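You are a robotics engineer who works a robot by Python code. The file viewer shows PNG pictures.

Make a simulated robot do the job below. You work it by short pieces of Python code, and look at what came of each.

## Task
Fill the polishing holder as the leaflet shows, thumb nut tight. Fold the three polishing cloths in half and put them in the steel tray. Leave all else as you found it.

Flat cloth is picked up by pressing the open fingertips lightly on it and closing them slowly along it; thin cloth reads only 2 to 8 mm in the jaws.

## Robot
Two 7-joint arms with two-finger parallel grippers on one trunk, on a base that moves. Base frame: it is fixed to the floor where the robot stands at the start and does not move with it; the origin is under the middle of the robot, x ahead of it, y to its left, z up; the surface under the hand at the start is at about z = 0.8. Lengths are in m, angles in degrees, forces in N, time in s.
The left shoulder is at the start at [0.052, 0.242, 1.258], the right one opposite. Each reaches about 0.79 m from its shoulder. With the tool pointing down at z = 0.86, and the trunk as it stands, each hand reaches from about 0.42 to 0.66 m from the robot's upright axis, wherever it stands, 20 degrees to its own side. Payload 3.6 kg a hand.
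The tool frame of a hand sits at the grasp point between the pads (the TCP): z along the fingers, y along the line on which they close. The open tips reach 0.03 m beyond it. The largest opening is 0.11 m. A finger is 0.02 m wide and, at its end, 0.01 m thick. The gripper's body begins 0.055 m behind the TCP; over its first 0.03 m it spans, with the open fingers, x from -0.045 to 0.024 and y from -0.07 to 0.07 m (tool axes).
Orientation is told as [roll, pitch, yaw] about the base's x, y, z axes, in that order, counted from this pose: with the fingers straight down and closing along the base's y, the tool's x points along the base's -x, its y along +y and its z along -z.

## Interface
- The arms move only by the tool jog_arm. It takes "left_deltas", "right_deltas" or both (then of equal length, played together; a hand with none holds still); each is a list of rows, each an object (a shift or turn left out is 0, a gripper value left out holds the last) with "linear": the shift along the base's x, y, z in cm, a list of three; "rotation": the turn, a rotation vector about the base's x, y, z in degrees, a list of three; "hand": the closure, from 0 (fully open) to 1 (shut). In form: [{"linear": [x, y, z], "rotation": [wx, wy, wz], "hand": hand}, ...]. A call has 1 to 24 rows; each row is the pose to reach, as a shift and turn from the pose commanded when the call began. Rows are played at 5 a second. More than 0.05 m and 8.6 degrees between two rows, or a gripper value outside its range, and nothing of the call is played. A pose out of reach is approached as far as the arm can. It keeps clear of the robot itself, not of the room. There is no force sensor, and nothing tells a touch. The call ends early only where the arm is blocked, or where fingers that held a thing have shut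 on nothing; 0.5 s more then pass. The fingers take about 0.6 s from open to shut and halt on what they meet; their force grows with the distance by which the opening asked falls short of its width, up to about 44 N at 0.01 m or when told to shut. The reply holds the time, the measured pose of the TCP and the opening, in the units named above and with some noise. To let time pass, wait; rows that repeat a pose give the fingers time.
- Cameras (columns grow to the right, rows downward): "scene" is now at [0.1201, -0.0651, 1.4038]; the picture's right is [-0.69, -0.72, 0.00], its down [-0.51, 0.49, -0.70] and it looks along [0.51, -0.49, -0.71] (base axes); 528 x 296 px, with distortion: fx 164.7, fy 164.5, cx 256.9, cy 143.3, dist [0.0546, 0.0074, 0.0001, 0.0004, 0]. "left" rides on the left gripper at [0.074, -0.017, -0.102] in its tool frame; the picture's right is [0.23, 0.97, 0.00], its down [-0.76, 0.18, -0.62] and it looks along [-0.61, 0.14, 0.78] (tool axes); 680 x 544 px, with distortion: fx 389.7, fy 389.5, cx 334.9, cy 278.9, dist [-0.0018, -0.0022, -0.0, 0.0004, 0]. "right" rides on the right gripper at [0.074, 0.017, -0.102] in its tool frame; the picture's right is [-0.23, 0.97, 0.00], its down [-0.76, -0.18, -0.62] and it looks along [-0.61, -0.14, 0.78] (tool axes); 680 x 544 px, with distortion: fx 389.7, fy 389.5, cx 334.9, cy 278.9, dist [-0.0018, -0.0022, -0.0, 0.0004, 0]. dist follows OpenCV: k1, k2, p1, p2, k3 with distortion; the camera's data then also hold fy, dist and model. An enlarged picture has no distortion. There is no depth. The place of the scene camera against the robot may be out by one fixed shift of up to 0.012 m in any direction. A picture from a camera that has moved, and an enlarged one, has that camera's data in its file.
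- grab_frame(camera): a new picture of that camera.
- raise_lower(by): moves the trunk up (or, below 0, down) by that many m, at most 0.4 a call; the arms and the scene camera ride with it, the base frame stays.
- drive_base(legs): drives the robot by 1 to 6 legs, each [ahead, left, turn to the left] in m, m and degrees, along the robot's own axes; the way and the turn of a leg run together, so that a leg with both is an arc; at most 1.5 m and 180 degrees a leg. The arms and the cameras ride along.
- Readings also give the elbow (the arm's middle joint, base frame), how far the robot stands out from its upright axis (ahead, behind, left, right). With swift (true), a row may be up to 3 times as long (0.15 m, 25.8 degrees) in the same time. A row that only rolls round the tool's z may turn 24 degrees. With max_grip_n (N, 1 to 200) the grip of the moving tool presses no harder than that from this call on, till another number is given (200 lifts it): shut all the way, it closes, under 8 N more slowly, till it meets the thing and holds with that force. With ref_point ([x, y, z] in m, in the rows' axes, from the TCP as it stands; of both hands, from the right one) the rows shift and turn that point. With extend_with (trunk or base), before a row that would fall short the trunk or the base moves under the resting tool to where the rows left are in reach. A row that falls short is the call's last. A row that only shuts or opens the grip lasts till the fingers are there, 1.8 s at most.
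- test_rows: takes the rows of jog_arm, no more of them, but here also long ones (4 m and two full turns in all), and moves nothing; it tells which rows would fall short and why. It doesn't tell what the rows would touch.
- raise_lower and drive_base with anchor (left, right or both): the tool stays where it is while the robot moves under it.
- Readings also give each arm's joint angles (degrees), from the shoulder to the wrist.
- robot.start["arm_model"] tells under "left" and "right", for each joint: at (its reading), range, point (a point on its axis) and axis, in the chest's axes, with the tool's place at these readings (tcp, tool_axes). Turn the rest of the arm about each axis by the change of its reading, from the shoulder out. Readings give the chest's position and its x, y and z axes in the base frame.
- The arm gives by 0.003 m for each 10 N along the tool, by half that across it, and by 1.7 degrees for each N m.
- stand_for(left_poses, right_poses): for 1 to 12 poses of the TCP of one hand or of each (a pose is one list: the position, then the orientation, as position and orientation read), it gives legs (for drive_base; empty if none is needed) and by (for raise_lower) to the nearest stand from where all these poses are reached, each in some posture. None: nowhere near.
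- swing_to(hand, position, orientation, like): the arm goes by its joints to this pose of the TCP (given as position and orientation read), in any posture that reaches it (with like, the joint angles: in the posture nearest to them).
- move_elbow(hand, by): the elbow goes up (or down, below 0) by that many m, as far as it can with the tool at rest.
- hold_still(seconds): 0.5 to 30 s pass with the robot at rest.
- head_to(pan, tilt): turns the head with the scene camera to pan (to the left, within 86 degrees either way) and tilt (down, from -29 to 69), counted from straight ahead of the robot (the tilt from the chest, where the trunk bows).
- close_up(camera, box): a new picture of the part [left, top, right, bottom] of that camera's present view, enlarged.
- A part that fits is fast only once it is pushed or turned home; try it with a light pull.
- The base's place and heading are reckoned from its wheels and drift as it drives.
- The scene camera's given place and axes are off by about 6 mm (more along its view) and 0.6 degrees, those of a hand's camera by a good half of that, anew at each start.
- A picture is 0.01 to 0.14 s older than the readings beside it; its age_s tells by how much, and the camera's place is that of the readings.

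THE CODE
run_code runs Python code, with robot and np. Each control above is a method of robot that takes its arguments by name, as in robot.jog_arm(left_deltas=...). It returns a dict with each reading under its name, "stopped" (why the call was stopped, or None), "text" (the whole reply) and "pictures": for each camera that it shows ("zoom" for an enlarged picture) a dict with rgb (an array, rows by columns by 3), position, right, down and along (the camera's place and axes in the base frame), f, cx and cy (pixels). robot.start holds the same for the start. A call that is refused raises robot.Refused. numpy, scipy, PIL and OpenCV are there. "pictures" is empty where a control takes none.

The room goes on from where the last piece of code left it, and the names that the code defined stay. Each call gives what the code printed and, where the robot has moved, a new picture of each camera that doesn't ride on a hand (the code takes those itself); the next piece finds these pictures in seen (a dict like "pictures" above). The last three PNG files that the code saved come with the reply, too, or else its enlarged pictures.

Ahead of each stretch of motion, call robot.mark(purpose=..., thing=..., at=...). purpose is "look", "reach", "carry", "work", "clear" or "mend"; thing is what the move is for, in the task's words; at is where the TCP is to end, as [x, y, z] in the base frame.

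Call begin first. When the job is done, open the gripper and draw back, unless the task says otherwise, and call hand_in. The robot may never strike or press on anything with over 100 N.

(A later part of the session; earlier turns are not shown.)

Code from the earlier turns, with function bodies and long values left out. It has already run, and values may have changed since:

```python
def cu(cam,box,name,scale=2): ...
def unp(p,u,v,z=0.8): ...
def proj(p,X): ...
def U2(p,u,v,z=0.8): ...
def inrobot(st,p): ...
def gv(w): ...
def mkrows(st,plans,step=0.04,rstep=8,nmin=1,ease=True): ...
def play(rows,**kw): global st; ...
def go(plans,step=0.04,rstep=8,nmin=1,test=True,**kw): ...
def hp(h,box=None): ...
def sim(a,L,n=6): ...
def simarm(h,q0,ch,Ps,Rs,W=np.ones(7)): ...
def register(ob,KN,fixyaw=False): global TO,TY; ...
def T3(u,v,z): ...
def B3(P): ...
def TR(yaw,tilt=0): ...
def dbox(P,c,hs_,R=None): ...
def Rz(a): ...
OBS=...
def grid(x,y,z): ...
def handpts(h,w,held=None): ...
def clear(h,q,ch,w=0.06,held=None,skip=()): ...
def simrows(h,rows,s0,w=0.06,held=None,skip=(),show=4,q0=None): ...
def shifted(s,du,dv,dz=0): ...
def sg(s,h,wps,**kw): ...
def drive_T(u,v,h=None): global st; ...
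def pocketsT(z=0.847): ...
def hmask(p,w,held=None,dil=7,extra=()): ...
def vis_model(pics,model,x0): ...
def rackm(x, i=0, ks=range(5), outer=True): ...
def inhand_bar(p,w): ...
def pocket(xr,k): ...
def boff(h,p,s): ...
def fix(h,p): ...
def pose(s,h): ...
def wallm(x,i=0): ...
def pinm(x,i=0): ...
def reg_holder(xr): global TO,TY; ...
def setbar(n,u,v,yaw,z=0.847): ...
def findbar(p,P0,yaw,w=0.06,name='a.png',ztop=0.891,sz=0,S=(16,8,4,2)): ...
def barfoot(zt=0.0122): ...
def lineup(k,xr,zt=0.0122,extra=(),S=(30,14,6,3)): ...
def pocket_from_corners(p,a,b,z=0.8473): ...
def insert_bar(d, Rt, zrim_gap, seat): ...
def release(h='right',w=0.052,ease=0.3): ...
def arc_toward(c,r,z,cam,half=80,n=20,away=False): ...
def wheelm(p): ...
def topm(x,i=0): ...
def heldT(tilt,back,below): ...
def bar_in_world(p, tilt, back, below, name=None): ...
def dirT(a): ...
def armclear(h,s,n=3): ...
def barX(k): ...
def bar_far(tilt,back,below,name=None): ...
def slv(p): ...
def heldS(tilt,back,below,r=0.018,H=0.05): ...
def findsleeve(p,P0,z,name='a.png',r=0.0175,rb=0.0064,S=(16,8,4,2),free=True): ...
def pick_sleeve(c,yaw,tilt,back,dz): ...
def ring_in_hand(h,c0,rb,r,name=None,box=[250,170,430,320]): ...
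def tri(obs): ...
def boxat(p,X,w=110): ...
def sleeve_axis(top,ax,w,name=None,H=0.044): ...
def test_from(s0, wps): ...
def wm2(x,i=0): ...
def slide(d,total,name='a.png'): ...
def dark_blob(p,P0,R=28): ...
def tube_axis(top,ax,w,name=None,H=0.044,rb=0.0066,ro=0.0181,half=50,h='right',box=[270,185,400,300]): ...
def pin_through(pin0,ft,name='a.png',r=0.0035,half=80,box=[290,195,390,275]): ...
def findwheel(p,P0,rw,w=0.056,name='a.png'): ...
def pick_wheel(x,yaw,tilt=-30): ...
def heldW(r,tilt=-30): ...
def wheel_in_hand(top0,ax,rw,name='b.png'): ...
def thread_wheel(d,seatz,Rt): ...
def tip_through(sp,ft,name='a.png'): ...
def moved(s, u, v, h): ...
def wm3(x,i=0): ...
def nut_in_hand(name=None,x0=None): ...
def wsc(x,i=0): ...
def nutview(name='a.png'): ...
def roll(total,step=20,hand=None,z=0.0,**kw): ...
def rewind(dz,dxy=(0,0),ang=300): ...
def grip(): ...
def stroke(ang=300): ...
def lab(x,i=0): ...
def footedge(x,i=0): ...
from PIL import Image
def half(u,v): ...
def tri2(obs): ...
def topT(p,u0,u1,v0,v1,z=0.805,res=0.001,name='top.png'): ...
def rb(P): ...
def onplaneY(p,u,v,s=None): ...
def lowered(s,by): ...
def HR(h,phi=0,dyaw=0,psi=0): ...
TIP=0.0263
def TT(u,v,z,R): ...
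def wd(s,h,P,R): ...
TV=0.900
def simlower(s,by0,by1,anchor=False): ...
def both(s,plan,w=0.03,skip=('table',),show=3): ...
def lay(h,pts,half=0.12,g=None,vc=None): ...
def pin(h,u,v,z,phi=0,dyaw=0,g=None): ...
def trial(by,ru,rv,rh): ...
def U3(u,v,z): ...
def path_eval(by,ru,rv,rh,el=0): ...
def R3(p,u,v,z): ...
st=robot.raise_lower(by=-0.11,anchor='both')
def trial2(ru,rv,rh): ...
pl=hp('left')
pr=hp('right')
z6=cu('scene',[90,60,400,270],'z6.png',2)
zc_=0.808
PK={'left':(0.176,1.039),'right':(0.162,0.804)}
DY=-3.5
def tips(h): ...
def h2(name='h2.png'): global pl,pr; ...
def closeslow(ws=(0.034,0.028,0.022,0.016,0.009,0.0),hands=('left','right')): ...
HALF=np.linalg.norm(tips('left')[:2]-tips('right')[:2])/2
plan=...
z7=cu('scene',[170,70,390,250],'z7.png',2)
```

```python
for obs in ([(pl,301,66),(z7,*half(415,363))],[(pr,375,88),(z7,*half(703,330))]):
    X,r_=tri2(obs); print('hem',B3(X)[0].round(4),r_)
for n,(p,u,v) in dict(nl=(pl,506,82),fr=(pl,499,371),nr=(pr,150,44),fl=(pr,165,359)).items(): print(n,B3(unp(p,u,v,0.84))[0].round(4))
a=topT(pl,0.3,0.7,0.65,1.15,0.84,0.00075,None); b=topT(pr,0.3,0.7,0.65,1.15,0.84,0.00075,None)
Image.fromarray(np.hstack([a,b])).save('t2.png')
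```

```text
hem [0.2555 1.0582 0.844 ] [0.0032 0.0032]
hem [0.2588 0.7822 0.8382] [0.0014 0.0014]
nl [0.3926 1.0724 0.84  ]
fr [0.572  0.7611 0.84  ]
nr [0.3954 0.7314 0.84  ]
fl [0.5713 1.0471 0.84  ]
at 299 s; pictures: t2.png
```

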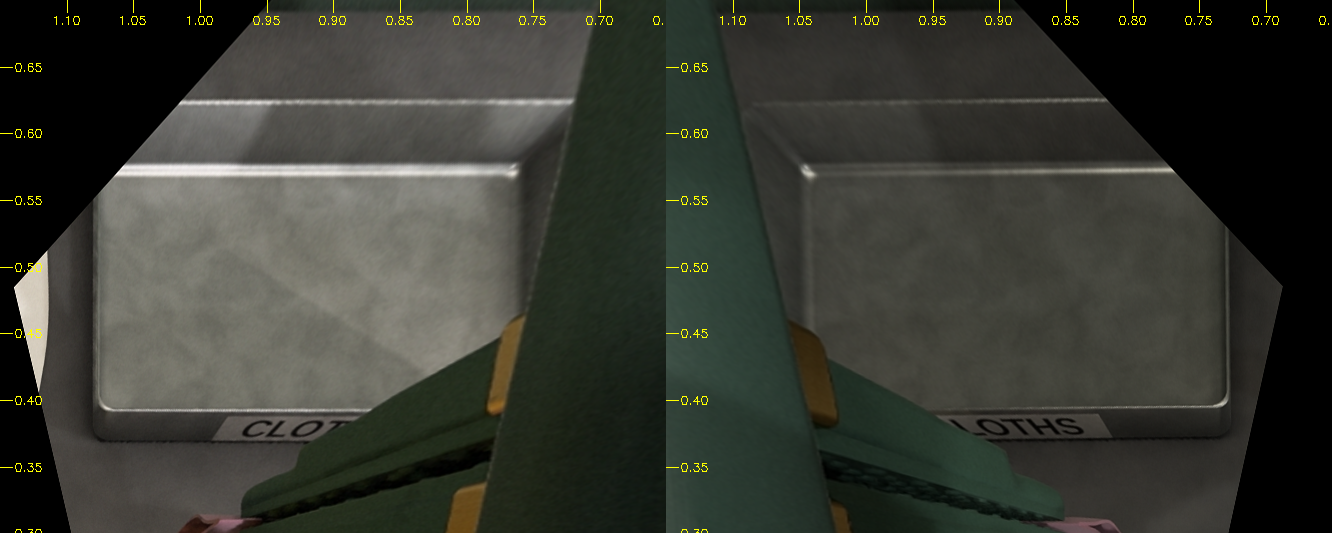

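```python
TV=0.902
OBS['trayN']=((0.393,TV,0.822),(0.002,0.173,0.021),None); OBS['trayF']=((0.621,TV,0.822),(0.002,0.173,0.021),None)
OBS['trayL']=((0.507,TV+0.173,0.822),(0.114,0.002,0.021),None); OBS['trayR']=((0.507,TV-0.173,0.822),(0.114,0.002,0.021),None)
plan={h:lay(h,[(0.37,0.992,24),(0.46,0.99,35),(0.545,0.968,44),(0.585,0.945,47)],HALF) for h in PK}
s=both(dict(st),plan,w=0.003)
plan2={h:lay(h,[(0.574,0.926,46),(0.55,0.903,42),(0.515,0.871,36),(0.48,0.84,28),(0.452,0.818,22)],HALF) for h in PK}
s=both(s,plan2,w=0.003)
print(robot.test_rows(**mkrows(st,plan,0.03))['text'])
```

```text
l n 10 end q [ 96.  -3. -95.  42.  67. -68.  -5.] el [0.227 1.227 1.125] margins [ 58.  20.  51.  39.  44.  59. 130.]
   [(('fing', 'trayF'), (0.103, 9)), (('fing', 'trayL'), (0.103, 9)), (('body', 'trayL'), (0.111, 9))]
   r n 10 end q [ 80.  17. -53.  51.  57. -65. -52.] el [0.145 0.723 1.06 ] margins [ 85.  40.  83.  27.  44.  41. 120.]
   [(('upper', 'leaflet'), (0.037, 6)), (('fore', 'leaflet'), (0.04, 5)), (('cam', 'leaflet'), (0.089, 0))]
   l n 6 end q [ 87.   4. -95.  61.  84. -84.   5.] el [0.227 1.264 1.078] margins [ 74.  21.  51.  41.  80.  80. 167.]
   [(('fing', 'trayN'), (0.022, 5)), (('body', 'trayN'), (0.036, 5)), (('fing', 'trayL'), (0.043, 4))]
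   r n 6 end q [ 67.  26. -55.  70.  73. -91. -37.] el [0.101 0.682 1.006] margins [ 91.  41.  92.  51.  91.  73. 121.]
   [(('fing', 'trayN'), (0.022, 5)), (('body', 'trayN'), (0.036, 5)), (('upper', 'leaflet'), (0.039, 5))]
every row is in reach
at 300 s; pictures: scene
```

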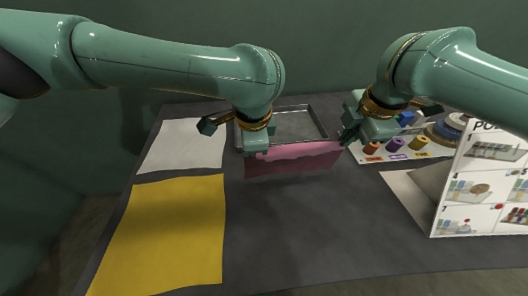

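```python
sc=seen['scene']
c,hs_,Ro=OBS['leaflet']; corner=np.array(c)+Ro@np.array([0,hs_[1],hs_[2]]); low=np.array(c)+Ro@np.array([0,hs_[1],-hs_[2]])
uv=proj(sc,[T3(*corner),T3(*low)]); print(corner,uv)
assert np.linalg.norm(uv[0]-[469,119])<12
robot.mark(purpose='carry',thing='pink polishing cloth',at=[float(x) for x in plan['right'][-1][0]])
go(plan,step=0.03)
for h in PK: print(h,tips(h).round(4),st[h+'_orientation'],st[h+'_grip_width'],st[h+'_joint angles'],B3(st[h+'_elbow']).round(3))
armclear('right',st)
h2(); z7=cu('scene',[200,70,380,170],'z7.png',2)
```

```text
[0.2095 0.609  1.0655] [[472.2191 117.7314]
 [431.7879 239.8033]]
left [0.5859 1.0199 0.945 ] [46.8, -0.2, -97.1] 0.0022 [96.1, -2.6, -94.2, 41.8, 67.0, -68.9, -4.7] [[0.227 1.227 1.123]]
right [0.5851 0.7852 0.9447] [-47.1, -0.1, 82.7] 0.0027 [80.0, 17.3, -52.6, 51.6, 57.3, -64.7, -51.5] [[0.145 0.722 1.059]]
   arm [(('upper', 'leaflet'), 0.068), (('fore', 'leaflet'), 0.077), (('cam', 'brown'), 0.113)]
at 303 s; pictures: scene, h2.png, z7.png
```

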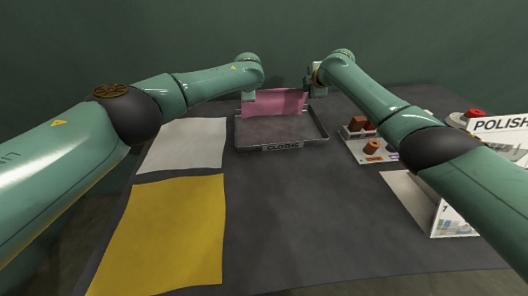

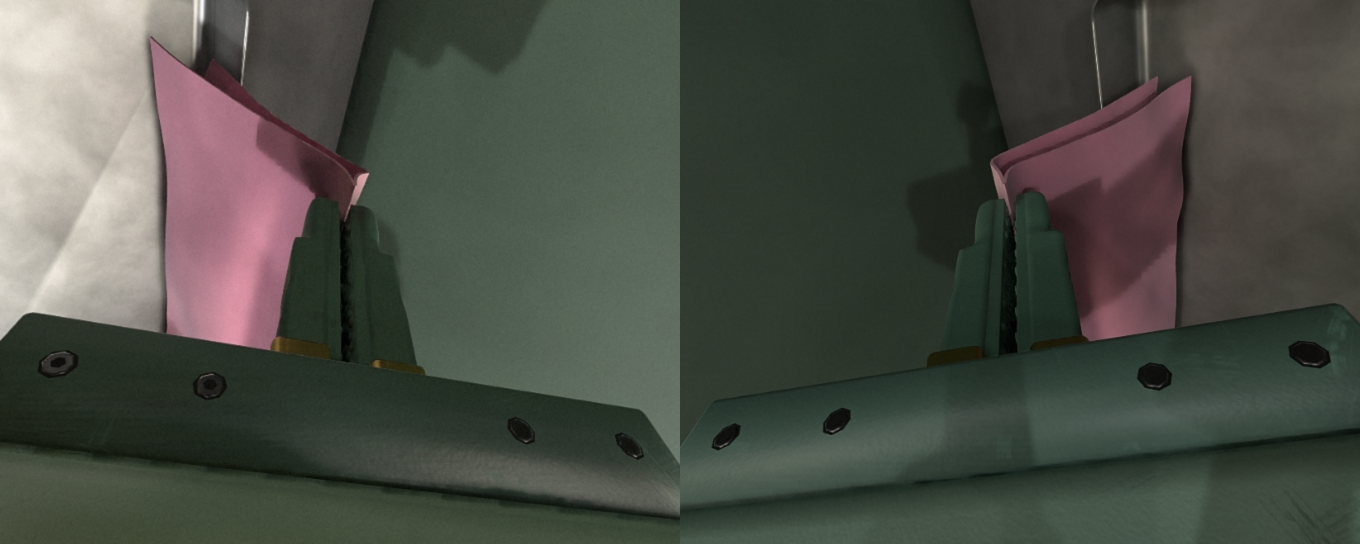

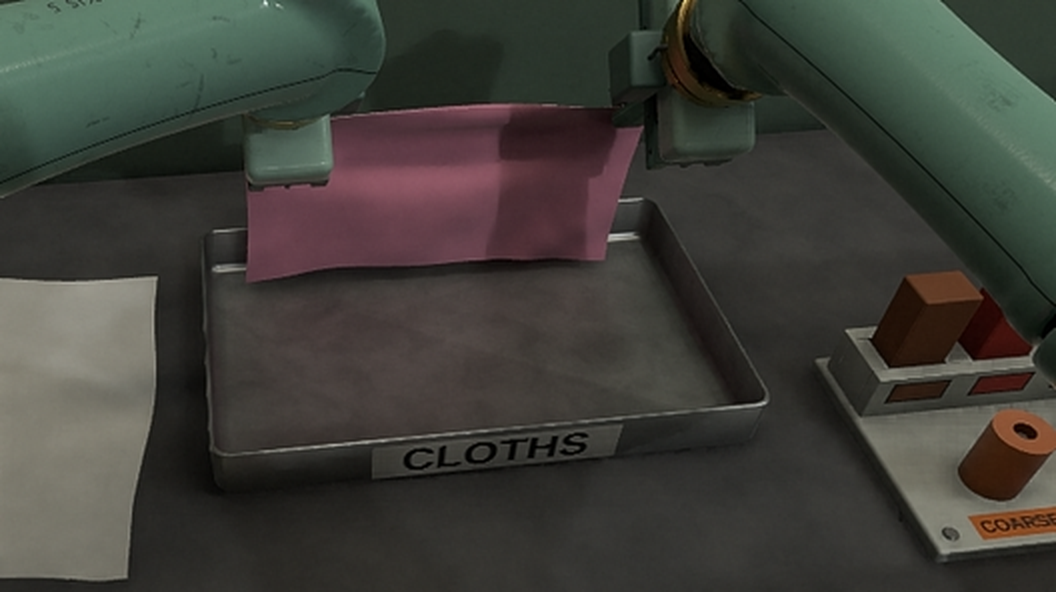

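```python
for obs in ([(pl,151,37),(z7,*half(246,282))],[(pr,511,75),(z7,*half(605,260))]):
    X,r_=tri2(obs); print('hem',B3(X)[0].round(4),r_)
for z_ in (0.81,0.82,0.83):
    print(z_,[B3(unp(p,u,v,z_))[0].round(3)[:2] for p,u,v in [(pl,151,37),(pl,213,58),(pr,511,75),(pr,477,76)]])
```

```text
hem [0.5792 1.0506 0.8186] [0.0022 0.0022]
hem [0.5861 0.7734 0.8093] [0.0045 0.0045]
0.81 [array([0.584, 1.047]), array([0.619, 1.039]), array([0.59 , 0.776]), array([0.609, 0.777])]
0.82 [array([0.579, 1.049]), array([0.612, 1.042]), array([0.585, 0.773]), array([0.603, 0.774])]
0.83 [array([0.574, 1.051]), array([0.606, 1.044]), array([0.58, 0.77]), array([0.597, 0.77 ])]
at 303 s; pictures: none, as the robot has not moved
```

```python
LAYP=[(0.571,0.932,46),(0.548,0.914,42),(0.515,0.884,36),(0.48,0.848,29),(0.45,0.819,23)]
plan2={h:lay(h,LAYP,HALF) for h in PK}
robot.mark(purpose='carry',thing='pink polishing cloth',at=[float(x) for x in plan2['right'][-1][0]])
go(plan2,step=0.02)
for h in PK: print(h,tips(h).round(4),st[h+'_orientation'],st[h+'_grip_width'],st[h+'_joint angles'],B3(st[h+'_elbow']).round(3))
armclear('right',st)
h2(); z7=cu('scene',[200,70,380,170],'z7.png',2)
```

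```text
left [0.4499 1.0196 0.8195] [23.0, -0.2, -97.5] 0.0022 [87.6, 5.2, -94.4, 63.7, 83.0, -84.3, 7.0] [[0.229 1.27  1.077]]
right [0.4498 0.7838 0.8191] [-23.4, -0.2, 82.8] 0.0025 [66.3, 27.5, -54.3, 72.9, 72.2, -90.0, -36.2] [[0.095 0.676 1.002]]
   arm [(('upper', 'leaflet'), 0.036), (('fore', 'leaflet'), 0.041), (('cam', 'brown'), 0.046)]
at 306 s; pictures: scene, h2.png, z7.png
```

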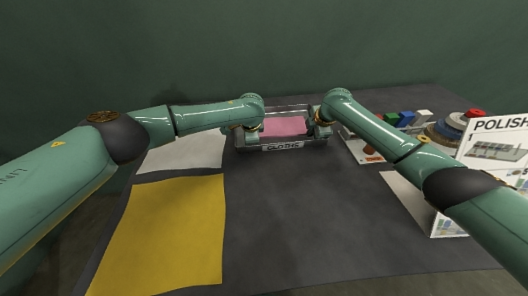

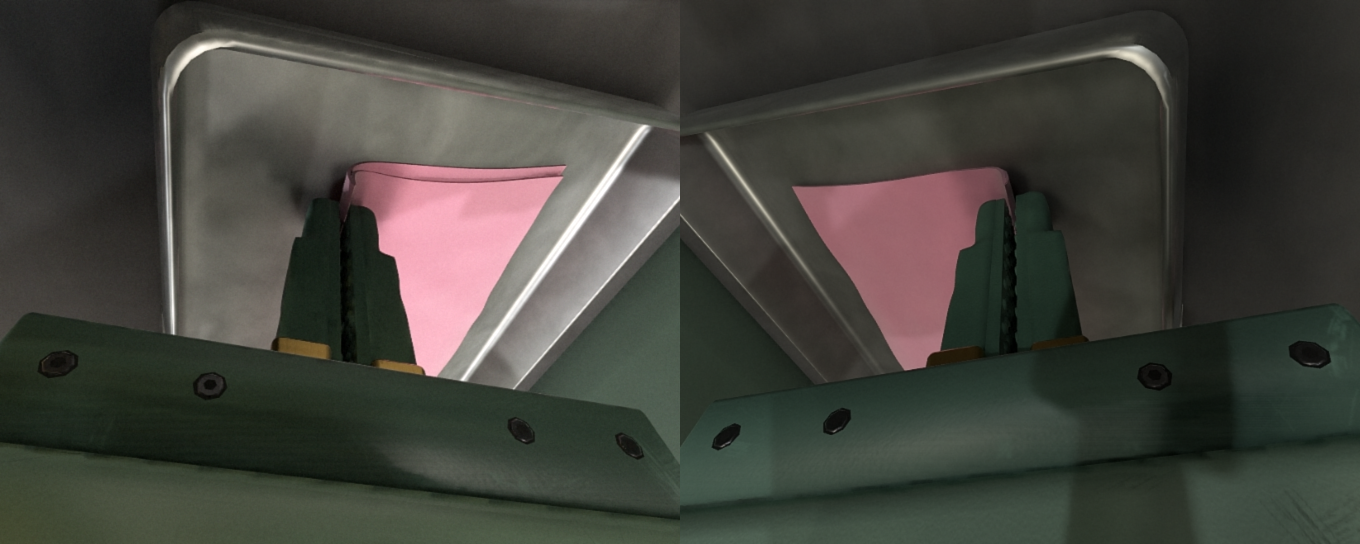

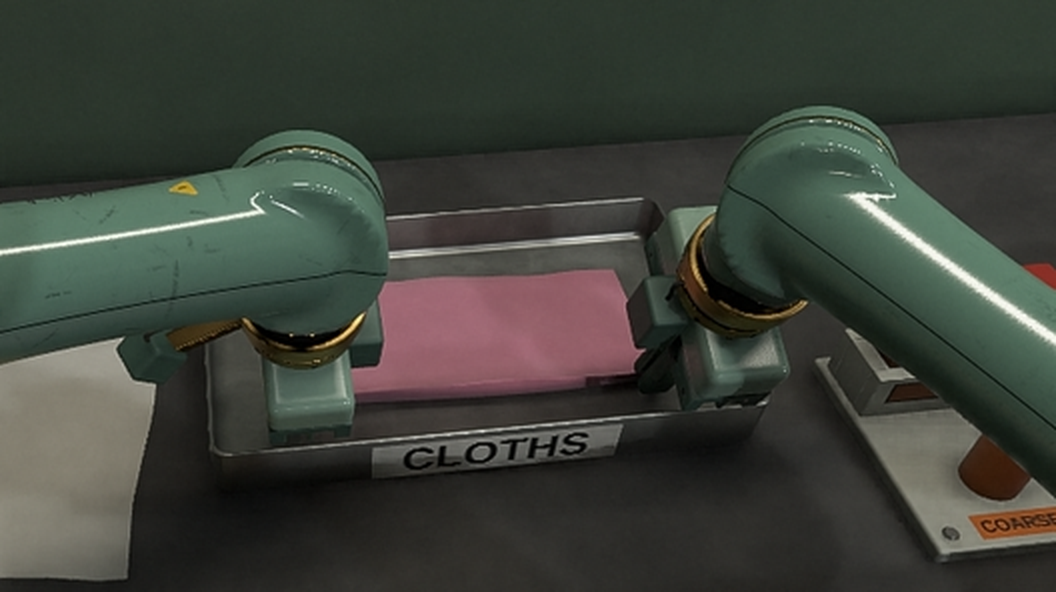

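```python
def release(extra=None,w=0.024,zt=0.0):
    plan={h:lay(h,[(0.446,0.845+zt,21)],HALF,gv(w))+lay(h,[(0.425,0.885+zt,15)],HALF,gv(0.034))+(extra[h] if extra else []) for h in ('left','right')}
    rows=mkrows(st,plan,0.035)
    for k in rows:
        for r_ in rows[k]: r_['hand']=min(r_['hand'],gv(w))
        rows[k]=[{'hand':gv(w)}]+rows[k]
    return plan,rows
plan,rows=release()
both(dict(st),plan,w=0.024)
print(robot.test_rows(**rows)['text'])
robot.mark(purpose='clear',thing='pink polishing cloth',at=[float(x) for x in plan['right'][-1][0]])
play(rows)
for h in PK: print(h,tips(h).round(4),st[h+'_orientation'],st[h+'_grip_width'],st[h+'_joint angles'],B3(st[h+'_elbow']).round(3))
h2(); z7=cu('scene',[220,90,345,160],'z7.png',2); z8=cu('scene',[50,150,300,296],'z8.png',2)
```

```text
l n 2 end q [ 94.   7. -90.  67. 100. -97.   9.] el [0.236 1.276 1.114] margins [ 76.  29.  54.  63.  64.  67. 163.]
   [(('fing', 'trayN'), (0.016, 0)), (('fing', 'trayL'), (0.044, 0)), (('body', 'trayN'), (0.056, 0))]
   r n 2 end q [  74.   28.  -54.   76.   90. -111.  -26.] el [0.11  0.669 1.036] margins [ 96.  51.  93.  68.  74.  53. 138.]
   [(('fing', 'trayN'), (0.015, 0)), (('upper', 'leaflet'), (0.035, 1)), (('fore', 'leaflet'), (0.04, 1))]
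every row is in reach
left [0.4253 1.0199 0.8846] [14.6, 0.3, -97.3] 0.0332 [94.5, 6.2, -91.3, 66.6, 101.0, -97.0, 8.9] [[0.235 1.274 1.117]]
right [0.425  0.7847 0.8852] [-14.8, 0.3, 82.8] 0.0335 [74.0, 28.2, -54.3, 75.7, 90.0, -111.3, -25.8] [[0.11  0.67  1.038]]
at 309 s; pictures: scene, h2.png, z7.png, z8.png
```

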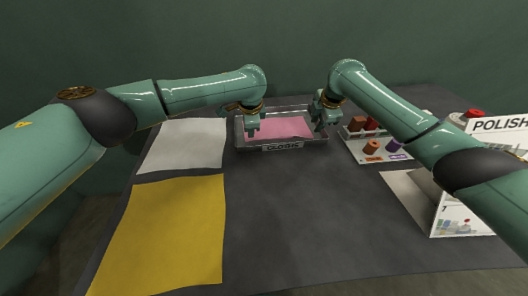

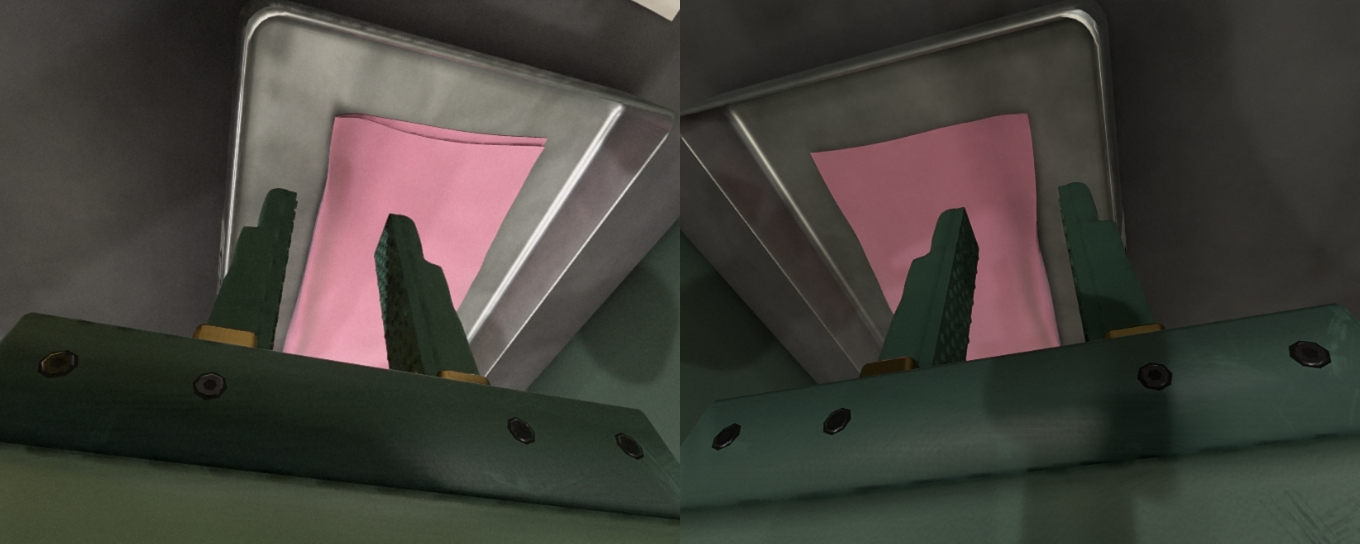

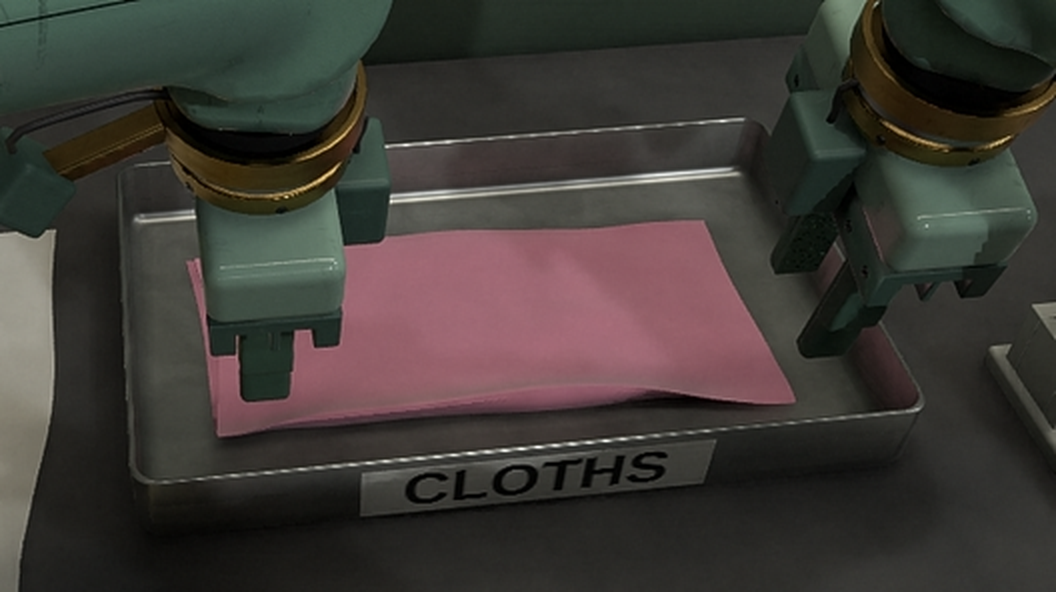

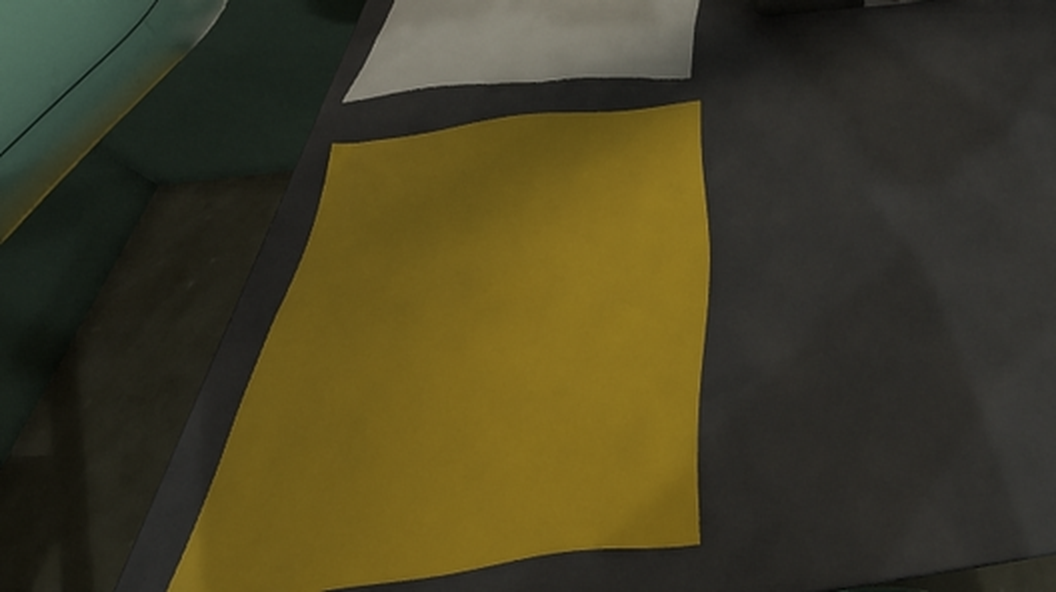

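```python
print('bias',[ (B3(U2(z6,u,v,0.808))[0][:2]-np.array(k)).round(4) for (u,v),k in [((851,580),(0.019,0.80)),((748,301),(0.298,0.779))]])
for n,(u,v) in dict(ynr=(700,545),yfr=(701,100),yfl=(331,143),wnl=(342,102),wnr=(691,78),ymr=(708,300),yml=(265,340)).items(): print(n,B3(U2(z8,u,v,0.808))[0].round(4))
sc=seen['scene']
topT(z8,-0.02,0.42,1.05,1.47,0.808,0.0005,'t1.png')
YK={'left':(0.172,1.385),'right':(0.171,1.146)}
plan={h:[pin(h,0.36,(TV+HALF if h=='left' else TV-HALF)+0.09,0.905,10,0,gv(0.04)),pin(h,YK[h][0]+0.01,YK[h][1]-0.012,0.9,0,0,gv(0.04))] for h in YK}
s=both(dict(st),plan,w=0.04)
print(robot.test_rows(**mkrows(st,plan))['text'])
p2_={h:plan[h]+[pin(h,*YK[h],0.8035,0,0)] for h in YK}
print(robot.test_rows(**mkrows(st,p2_))['text'])
```

```text
bias [array([-0.002 ,  0.0087]), array([-0.0037,  0.0051])]
ynr [0.0286 1.1286 0.808 ]
yfr [0.3074 1.1298 0.808 ]
yfl [0.3051 1.4097 0.808 ]
wnl [0.3421 1.4139 0.808 ]
wnr [0.3295 1.1381 0.808 ]
ymr [0.1536 1.1243 0.808 ]
yml [0.1652 1.4019 0.808 ]
   l n 12 end q [  97.   86.  -94.  139.  116. -103.    3.] el [0.015 1.609 1.145] margins [ 71.  32.  53.   5.  48.  61. 151.]
   [(('fing', 'trayN'), (0.037, 0)), (('fing', 'trayL'), (0.048, 0)), (('body', 'trayN'), (0.118, 0))]
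   r n 12 end q [  86.   -5.  -83.   97.  120. -124.   46.] el [0.168 0.849 1.075] margins [ 84.  18.  64.  43.  44.  37. 126.]
   [(('upper', 'leaflet'), (0.037, 1)), (('fing', 'trayN'), (0.038, 0)), (('fore', 'leaflet'), (0.043, 0))]
every row is in reach
every row is in reach
at 309 s; pictures: scene, t1.png
```

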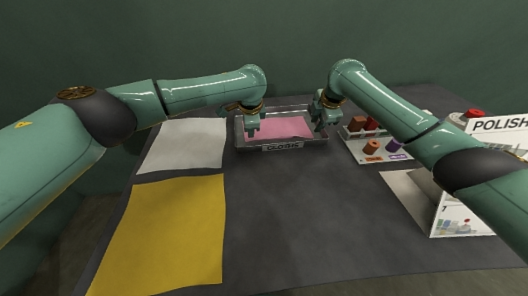

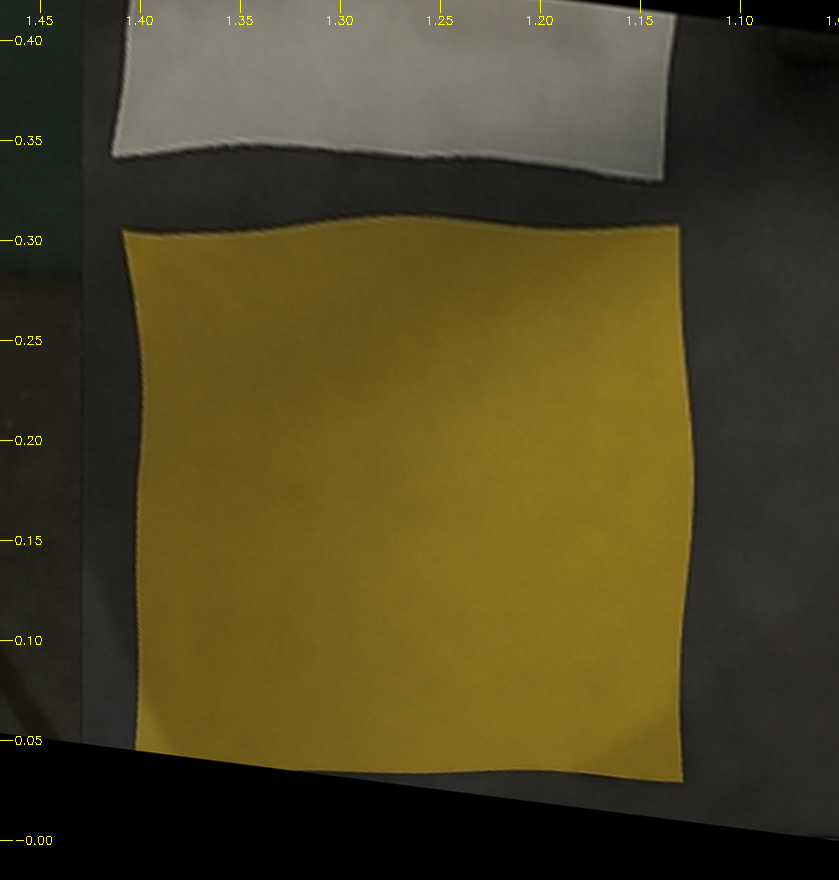

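```python
YK={'left':(0.171,1.373),'right':(0.172,1.140)}
plan={h:[pin(h,0.37,(TV+HALF if h=='left' else TV-HALF)+0.085,0.905,10,0,gv(0.04)),pin(h,YK[h][0]+0.012,YK[h][1]-0.012,0.885,0,0,gv(0.04))] for h in YK}
robot.mark(purpose='reach',thing='yellow polishing cloth',at=[float(x) for x in T3(*YK['right'],0.83)])
go(plan,step=0.04)
for h in PK: print(h,tips(h).round(4),st[h+'_orientation'],st[h+'_grip_width'],st[h+'_joint angles'],B3(st[h+'_elbow']).round(3))
h2()
a=topT(pl,-0.02,0.36,1.08,1.46,zc_,0.0005,None); b=topT(pr,-0.02,0.36,1.08,1.46,zc_,0.0005,None)
Image.fromarray(np.hstack([a,b])).save('t2.png')
```

```text
left [0.1823 1.3605 0.8856] [0.3, -0.3, -97.0] 0.0412 [93.5, 83.4, -93.9, 139.2, 111.9, -100.0, 4.6] [[0.027 1.605 1.139]]
right [0.1839 1.1278 0.8855] [0.0, -0.2, 82.2] 0.0384 [84.1, -3.8, -83.9, 97.7, 117.0, -122.6, 45.0] [[0.167 0.841 1.065]]
at 311 s; pictures: scene, h2.png, t2.png
```

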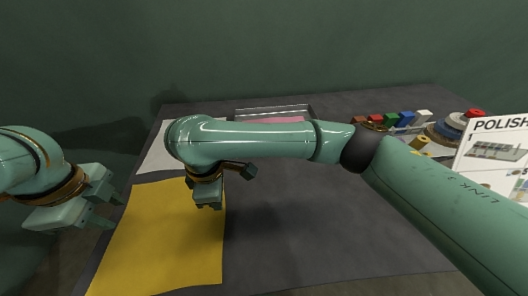

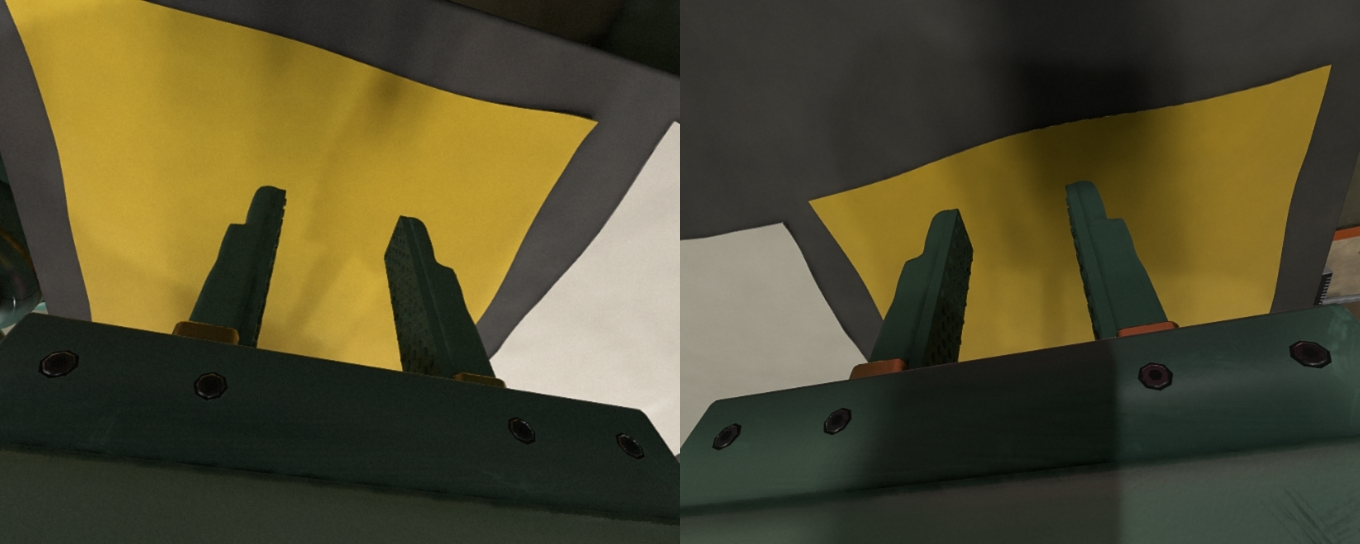

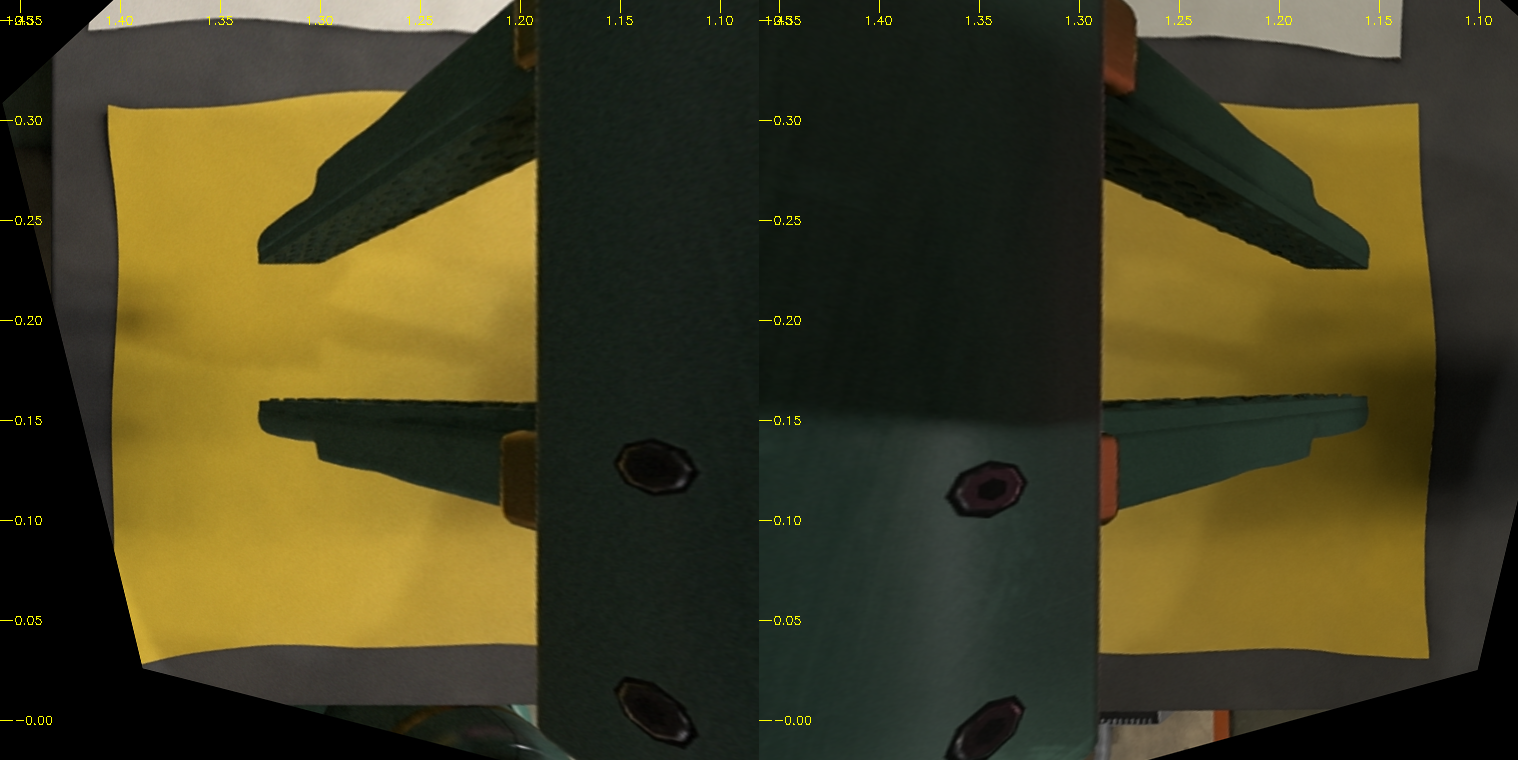

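```python
YK={'left':(0.169,1.381),'right':(0.170,1.144)}
plan={h:[pin(h,*YK[h],0.84,0,0,gv(0.04)),pin(h,*YK[h],0.816,0,0,gv(0.04)),pin(h,*YK[h],0.8035,0,0,gv(0.04))] for h in YK}
go(plan,step=0.025)
T_={h:tips(h) for h in YK}
for h in PK: print(h,T_[h].round(4),st[h+'_orientation'],st[h+'_grip_width'],st[h+'_joint angles'])
def closeslow2():
    ws=[0.036,0.032,0.028,0.024,0.020,0.016,0.012,0.007,0.0]
    rows=[{'linear':[0,0,0.005*(i+1)],'hand':gv(w)} for i,w in enumerate(ws)]
    rows+=[rows[-1]]*2
    return play({h+'_deltas':rows for h in ('left','right')})
if all(0.8048<T_[h][2]<0.8085 for h in YK):
    robot.mark(purpose='work',thing='yellow polishing cloth',at=[float(x) for x in st['right_position']])
    closeslow2()
    for h in PK: print(h,tips(h).round(4),st[h+'_orientation'],st[h+'_grip_width'])
h2()
```

```text
left [0.1692 1.3813 0.8057] [0.1, 0.4, -97.5] 0.0379 [81.9, 83.8, -100.6, 135.0, 91.6, -85.1, -3.1]
right [0.1692 1.1446 0.8063] [0.0, -0.1, 82.9] 0.0405 [72.4, -6.2, -87.9, 92.6, 102.1, -118.0, 39.1]
left [0.1698 1.3811 0.8057] [0.0, 0.4, -97.6] 0.0022
right [0.1699 1.1447 0.8064] [-0.2, -0.2, 83.0] 0.0027
at 322 s; pictures: scene, h2.png
```

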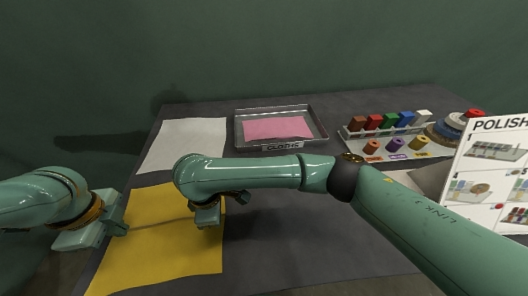

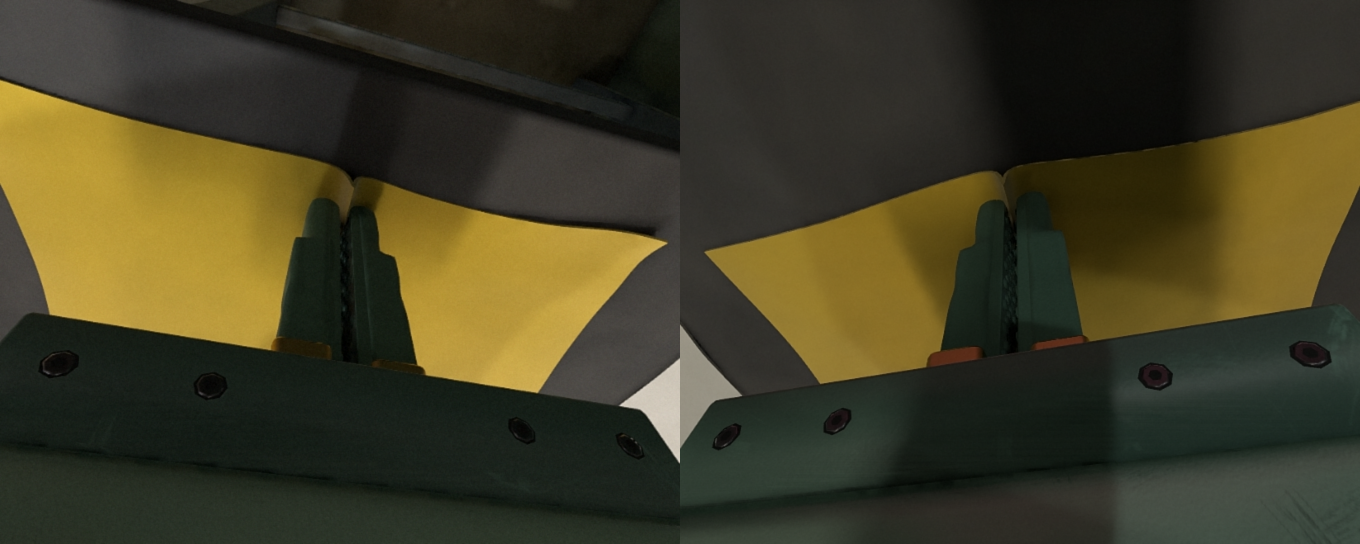

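```python
HALF=np.linalg.norm(tips('left')[:2]-tips('right')[:2])/2; VC=(tips('left')[1]+tips('right')[1])/2; print(HALF,VC)
plan={h:lay(h,[(0.17,0.865,0)],HALF,vc=VC)+lay(h,[(0.19,0.935,0)],HALF,vc=VC-0.015)+lay(h,[(0.26,0.985,7)],HALF,vc=VC-0.11)+lay(h,[(0.37,0.998,22)],HALF,vc=TV+0.075)+lay(h,[(0.47,0.995,36)],HALF,vc=TV+0.008)+lay(h,[(0.54,0.975,44),(0.58,0.952,47)],HALF) for h in YK}
rows=mkrows(st,plan,0.033); print(len(rows['left_deltas']))
for h in YK: simrows(h,rows,dict(st),w=0.003,skip=('table',),show=2)
t=robot.test_rows(**rows)['text']; print(t)
assert 'every row is in reach' in t
robot.mark(purpose='carry',thing='yellow polishing cloth',at=[float(x) for x in plan['right'][-1][0]])
play(rows)
for h in PK: print(h,tips(h).round(4),st[h+'_orientation'],st[h+'_grip_width'],st[h+'_joint angles'],B3(st[h+'_elbow']).round(3))
armclear('right',st)
h2(); z7=cu('scene',[200,70,380,170],'z7.png',2)
```

```text
0.11823619706577235 1.2629077874781713
23
 n 23 end q [ 94.  -1. -88.  45.  63. -73.  -4.] el [0.227 1.234 1.116] margins [ 64.  22.  47.   4.  33.  49. 141.]
   [(('fing', 'trayL'), (0.109, 22)), (('fing', 'trayF'), (0.111, 22))]
 n 23 end q [ 77.  16. -45.  54.  54. -69. -53.] el [0.143 0.726 1.049] margins [ 74.  16.  59.  40.  35.  31. 119.]
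   [(('upper', 'leaflet'), (0.036, 16)), (('fore', 'leaflet'), (0.045, 16))]
every row is in reach
left [0.5789 1.0187 0.9505] [46.6, -0.3, -97.4] 0.0022 [94.6, -1.0, -88.8, 45.7, 63.8, -73.1, -3.8] [[0.229 1.236 1.118]]
right [0.5801 0.7834 0.9488] [-46.4, 0.1, 82.8] 0.0027 [77.9, 16.4, -46.2, 53.2, 55.0, -69.0, -52.8] [[0.143 0.726 1.051]]
   arm [(('upper', 'leaflet'), 0.069), (('fore', 'leaflet'), 0.078), (('cam', 'brown'), 0.116)]
at 327 s; pictures: scene, h2.png, z7.png
```

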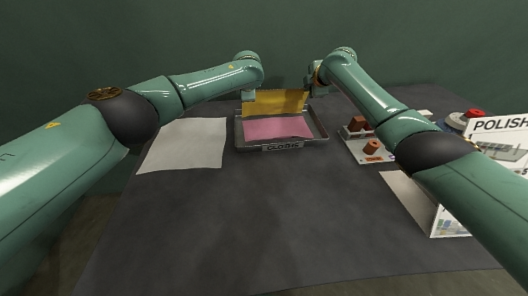

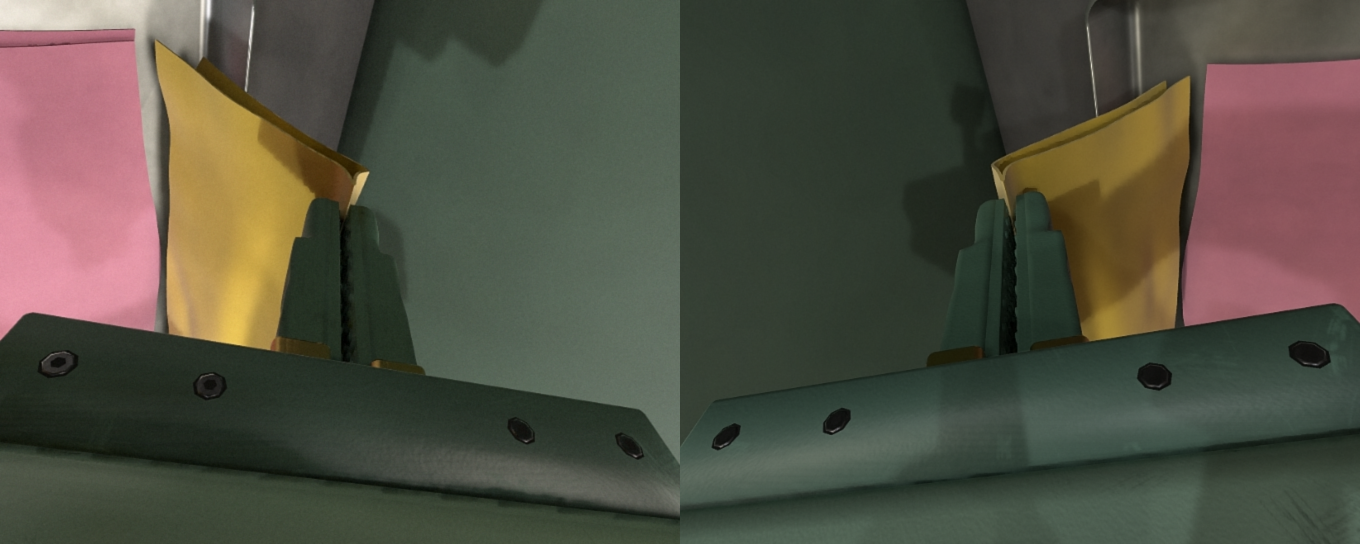

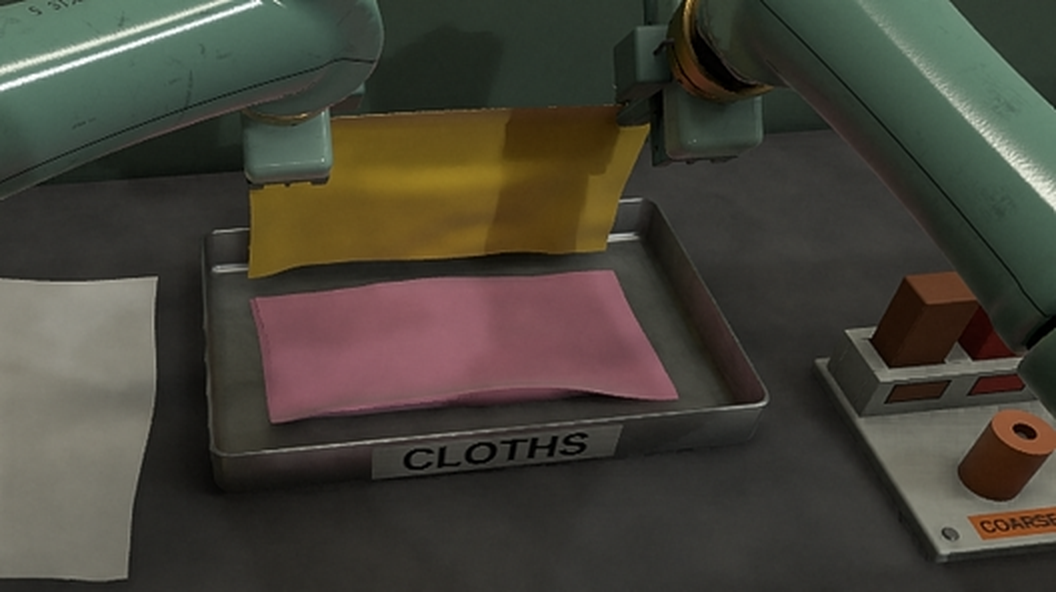

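```python
LAYP=[(0.569,0.938,46),(0.547,0.92,42),(0.514,0.89,36),(0.48,0.855,29),(0.449,0.826,23)]
plan2={h:lay(h,LAYP,HALF) for h in PK}
robot.mark(purpose='carry',thing='yellow polishing cloth',at=[float(x) for x in plan2['right'][-1][0]])
go(plan2,step=0.02)
for h in PK: print(h,tips(h).round(4),st[h+'_orientation'],st[h+'_grip_width'],st[h+'_joint angles'],B3(st[h+'_elbow']).round(3))
armclear('right',st)
h2(); z7=cu('scene',[200,70,380,170],'z7.png',2); z9=cu('scene',[120,100,260,185],'z9.png',2)
```

```text
left [0.4492 1.02   0.8266] [23.3, -0.1, -97.4] 0.0022 [85.1, 5.7, -88.8, 64.9, 80.3, -89.1, 7.5] [[0.226 1.273 1.066]]
right [0.4488 0.7837 0.8262] [-23.4, 0.0, 82.7] 0.0025 [63.5, 25.4, -47.2, 73.9, 69.9, -95.3, -36.7] [[0.093 0.685 0.989]]
   arm [(('upper', 'leaflet'), 0.04), (('fore', 'leaflet'), 0.048), (('cam', 'brown'), 0.051)]
at 330 s; pictures: scene, h2.png, z7.png, z9.png
```

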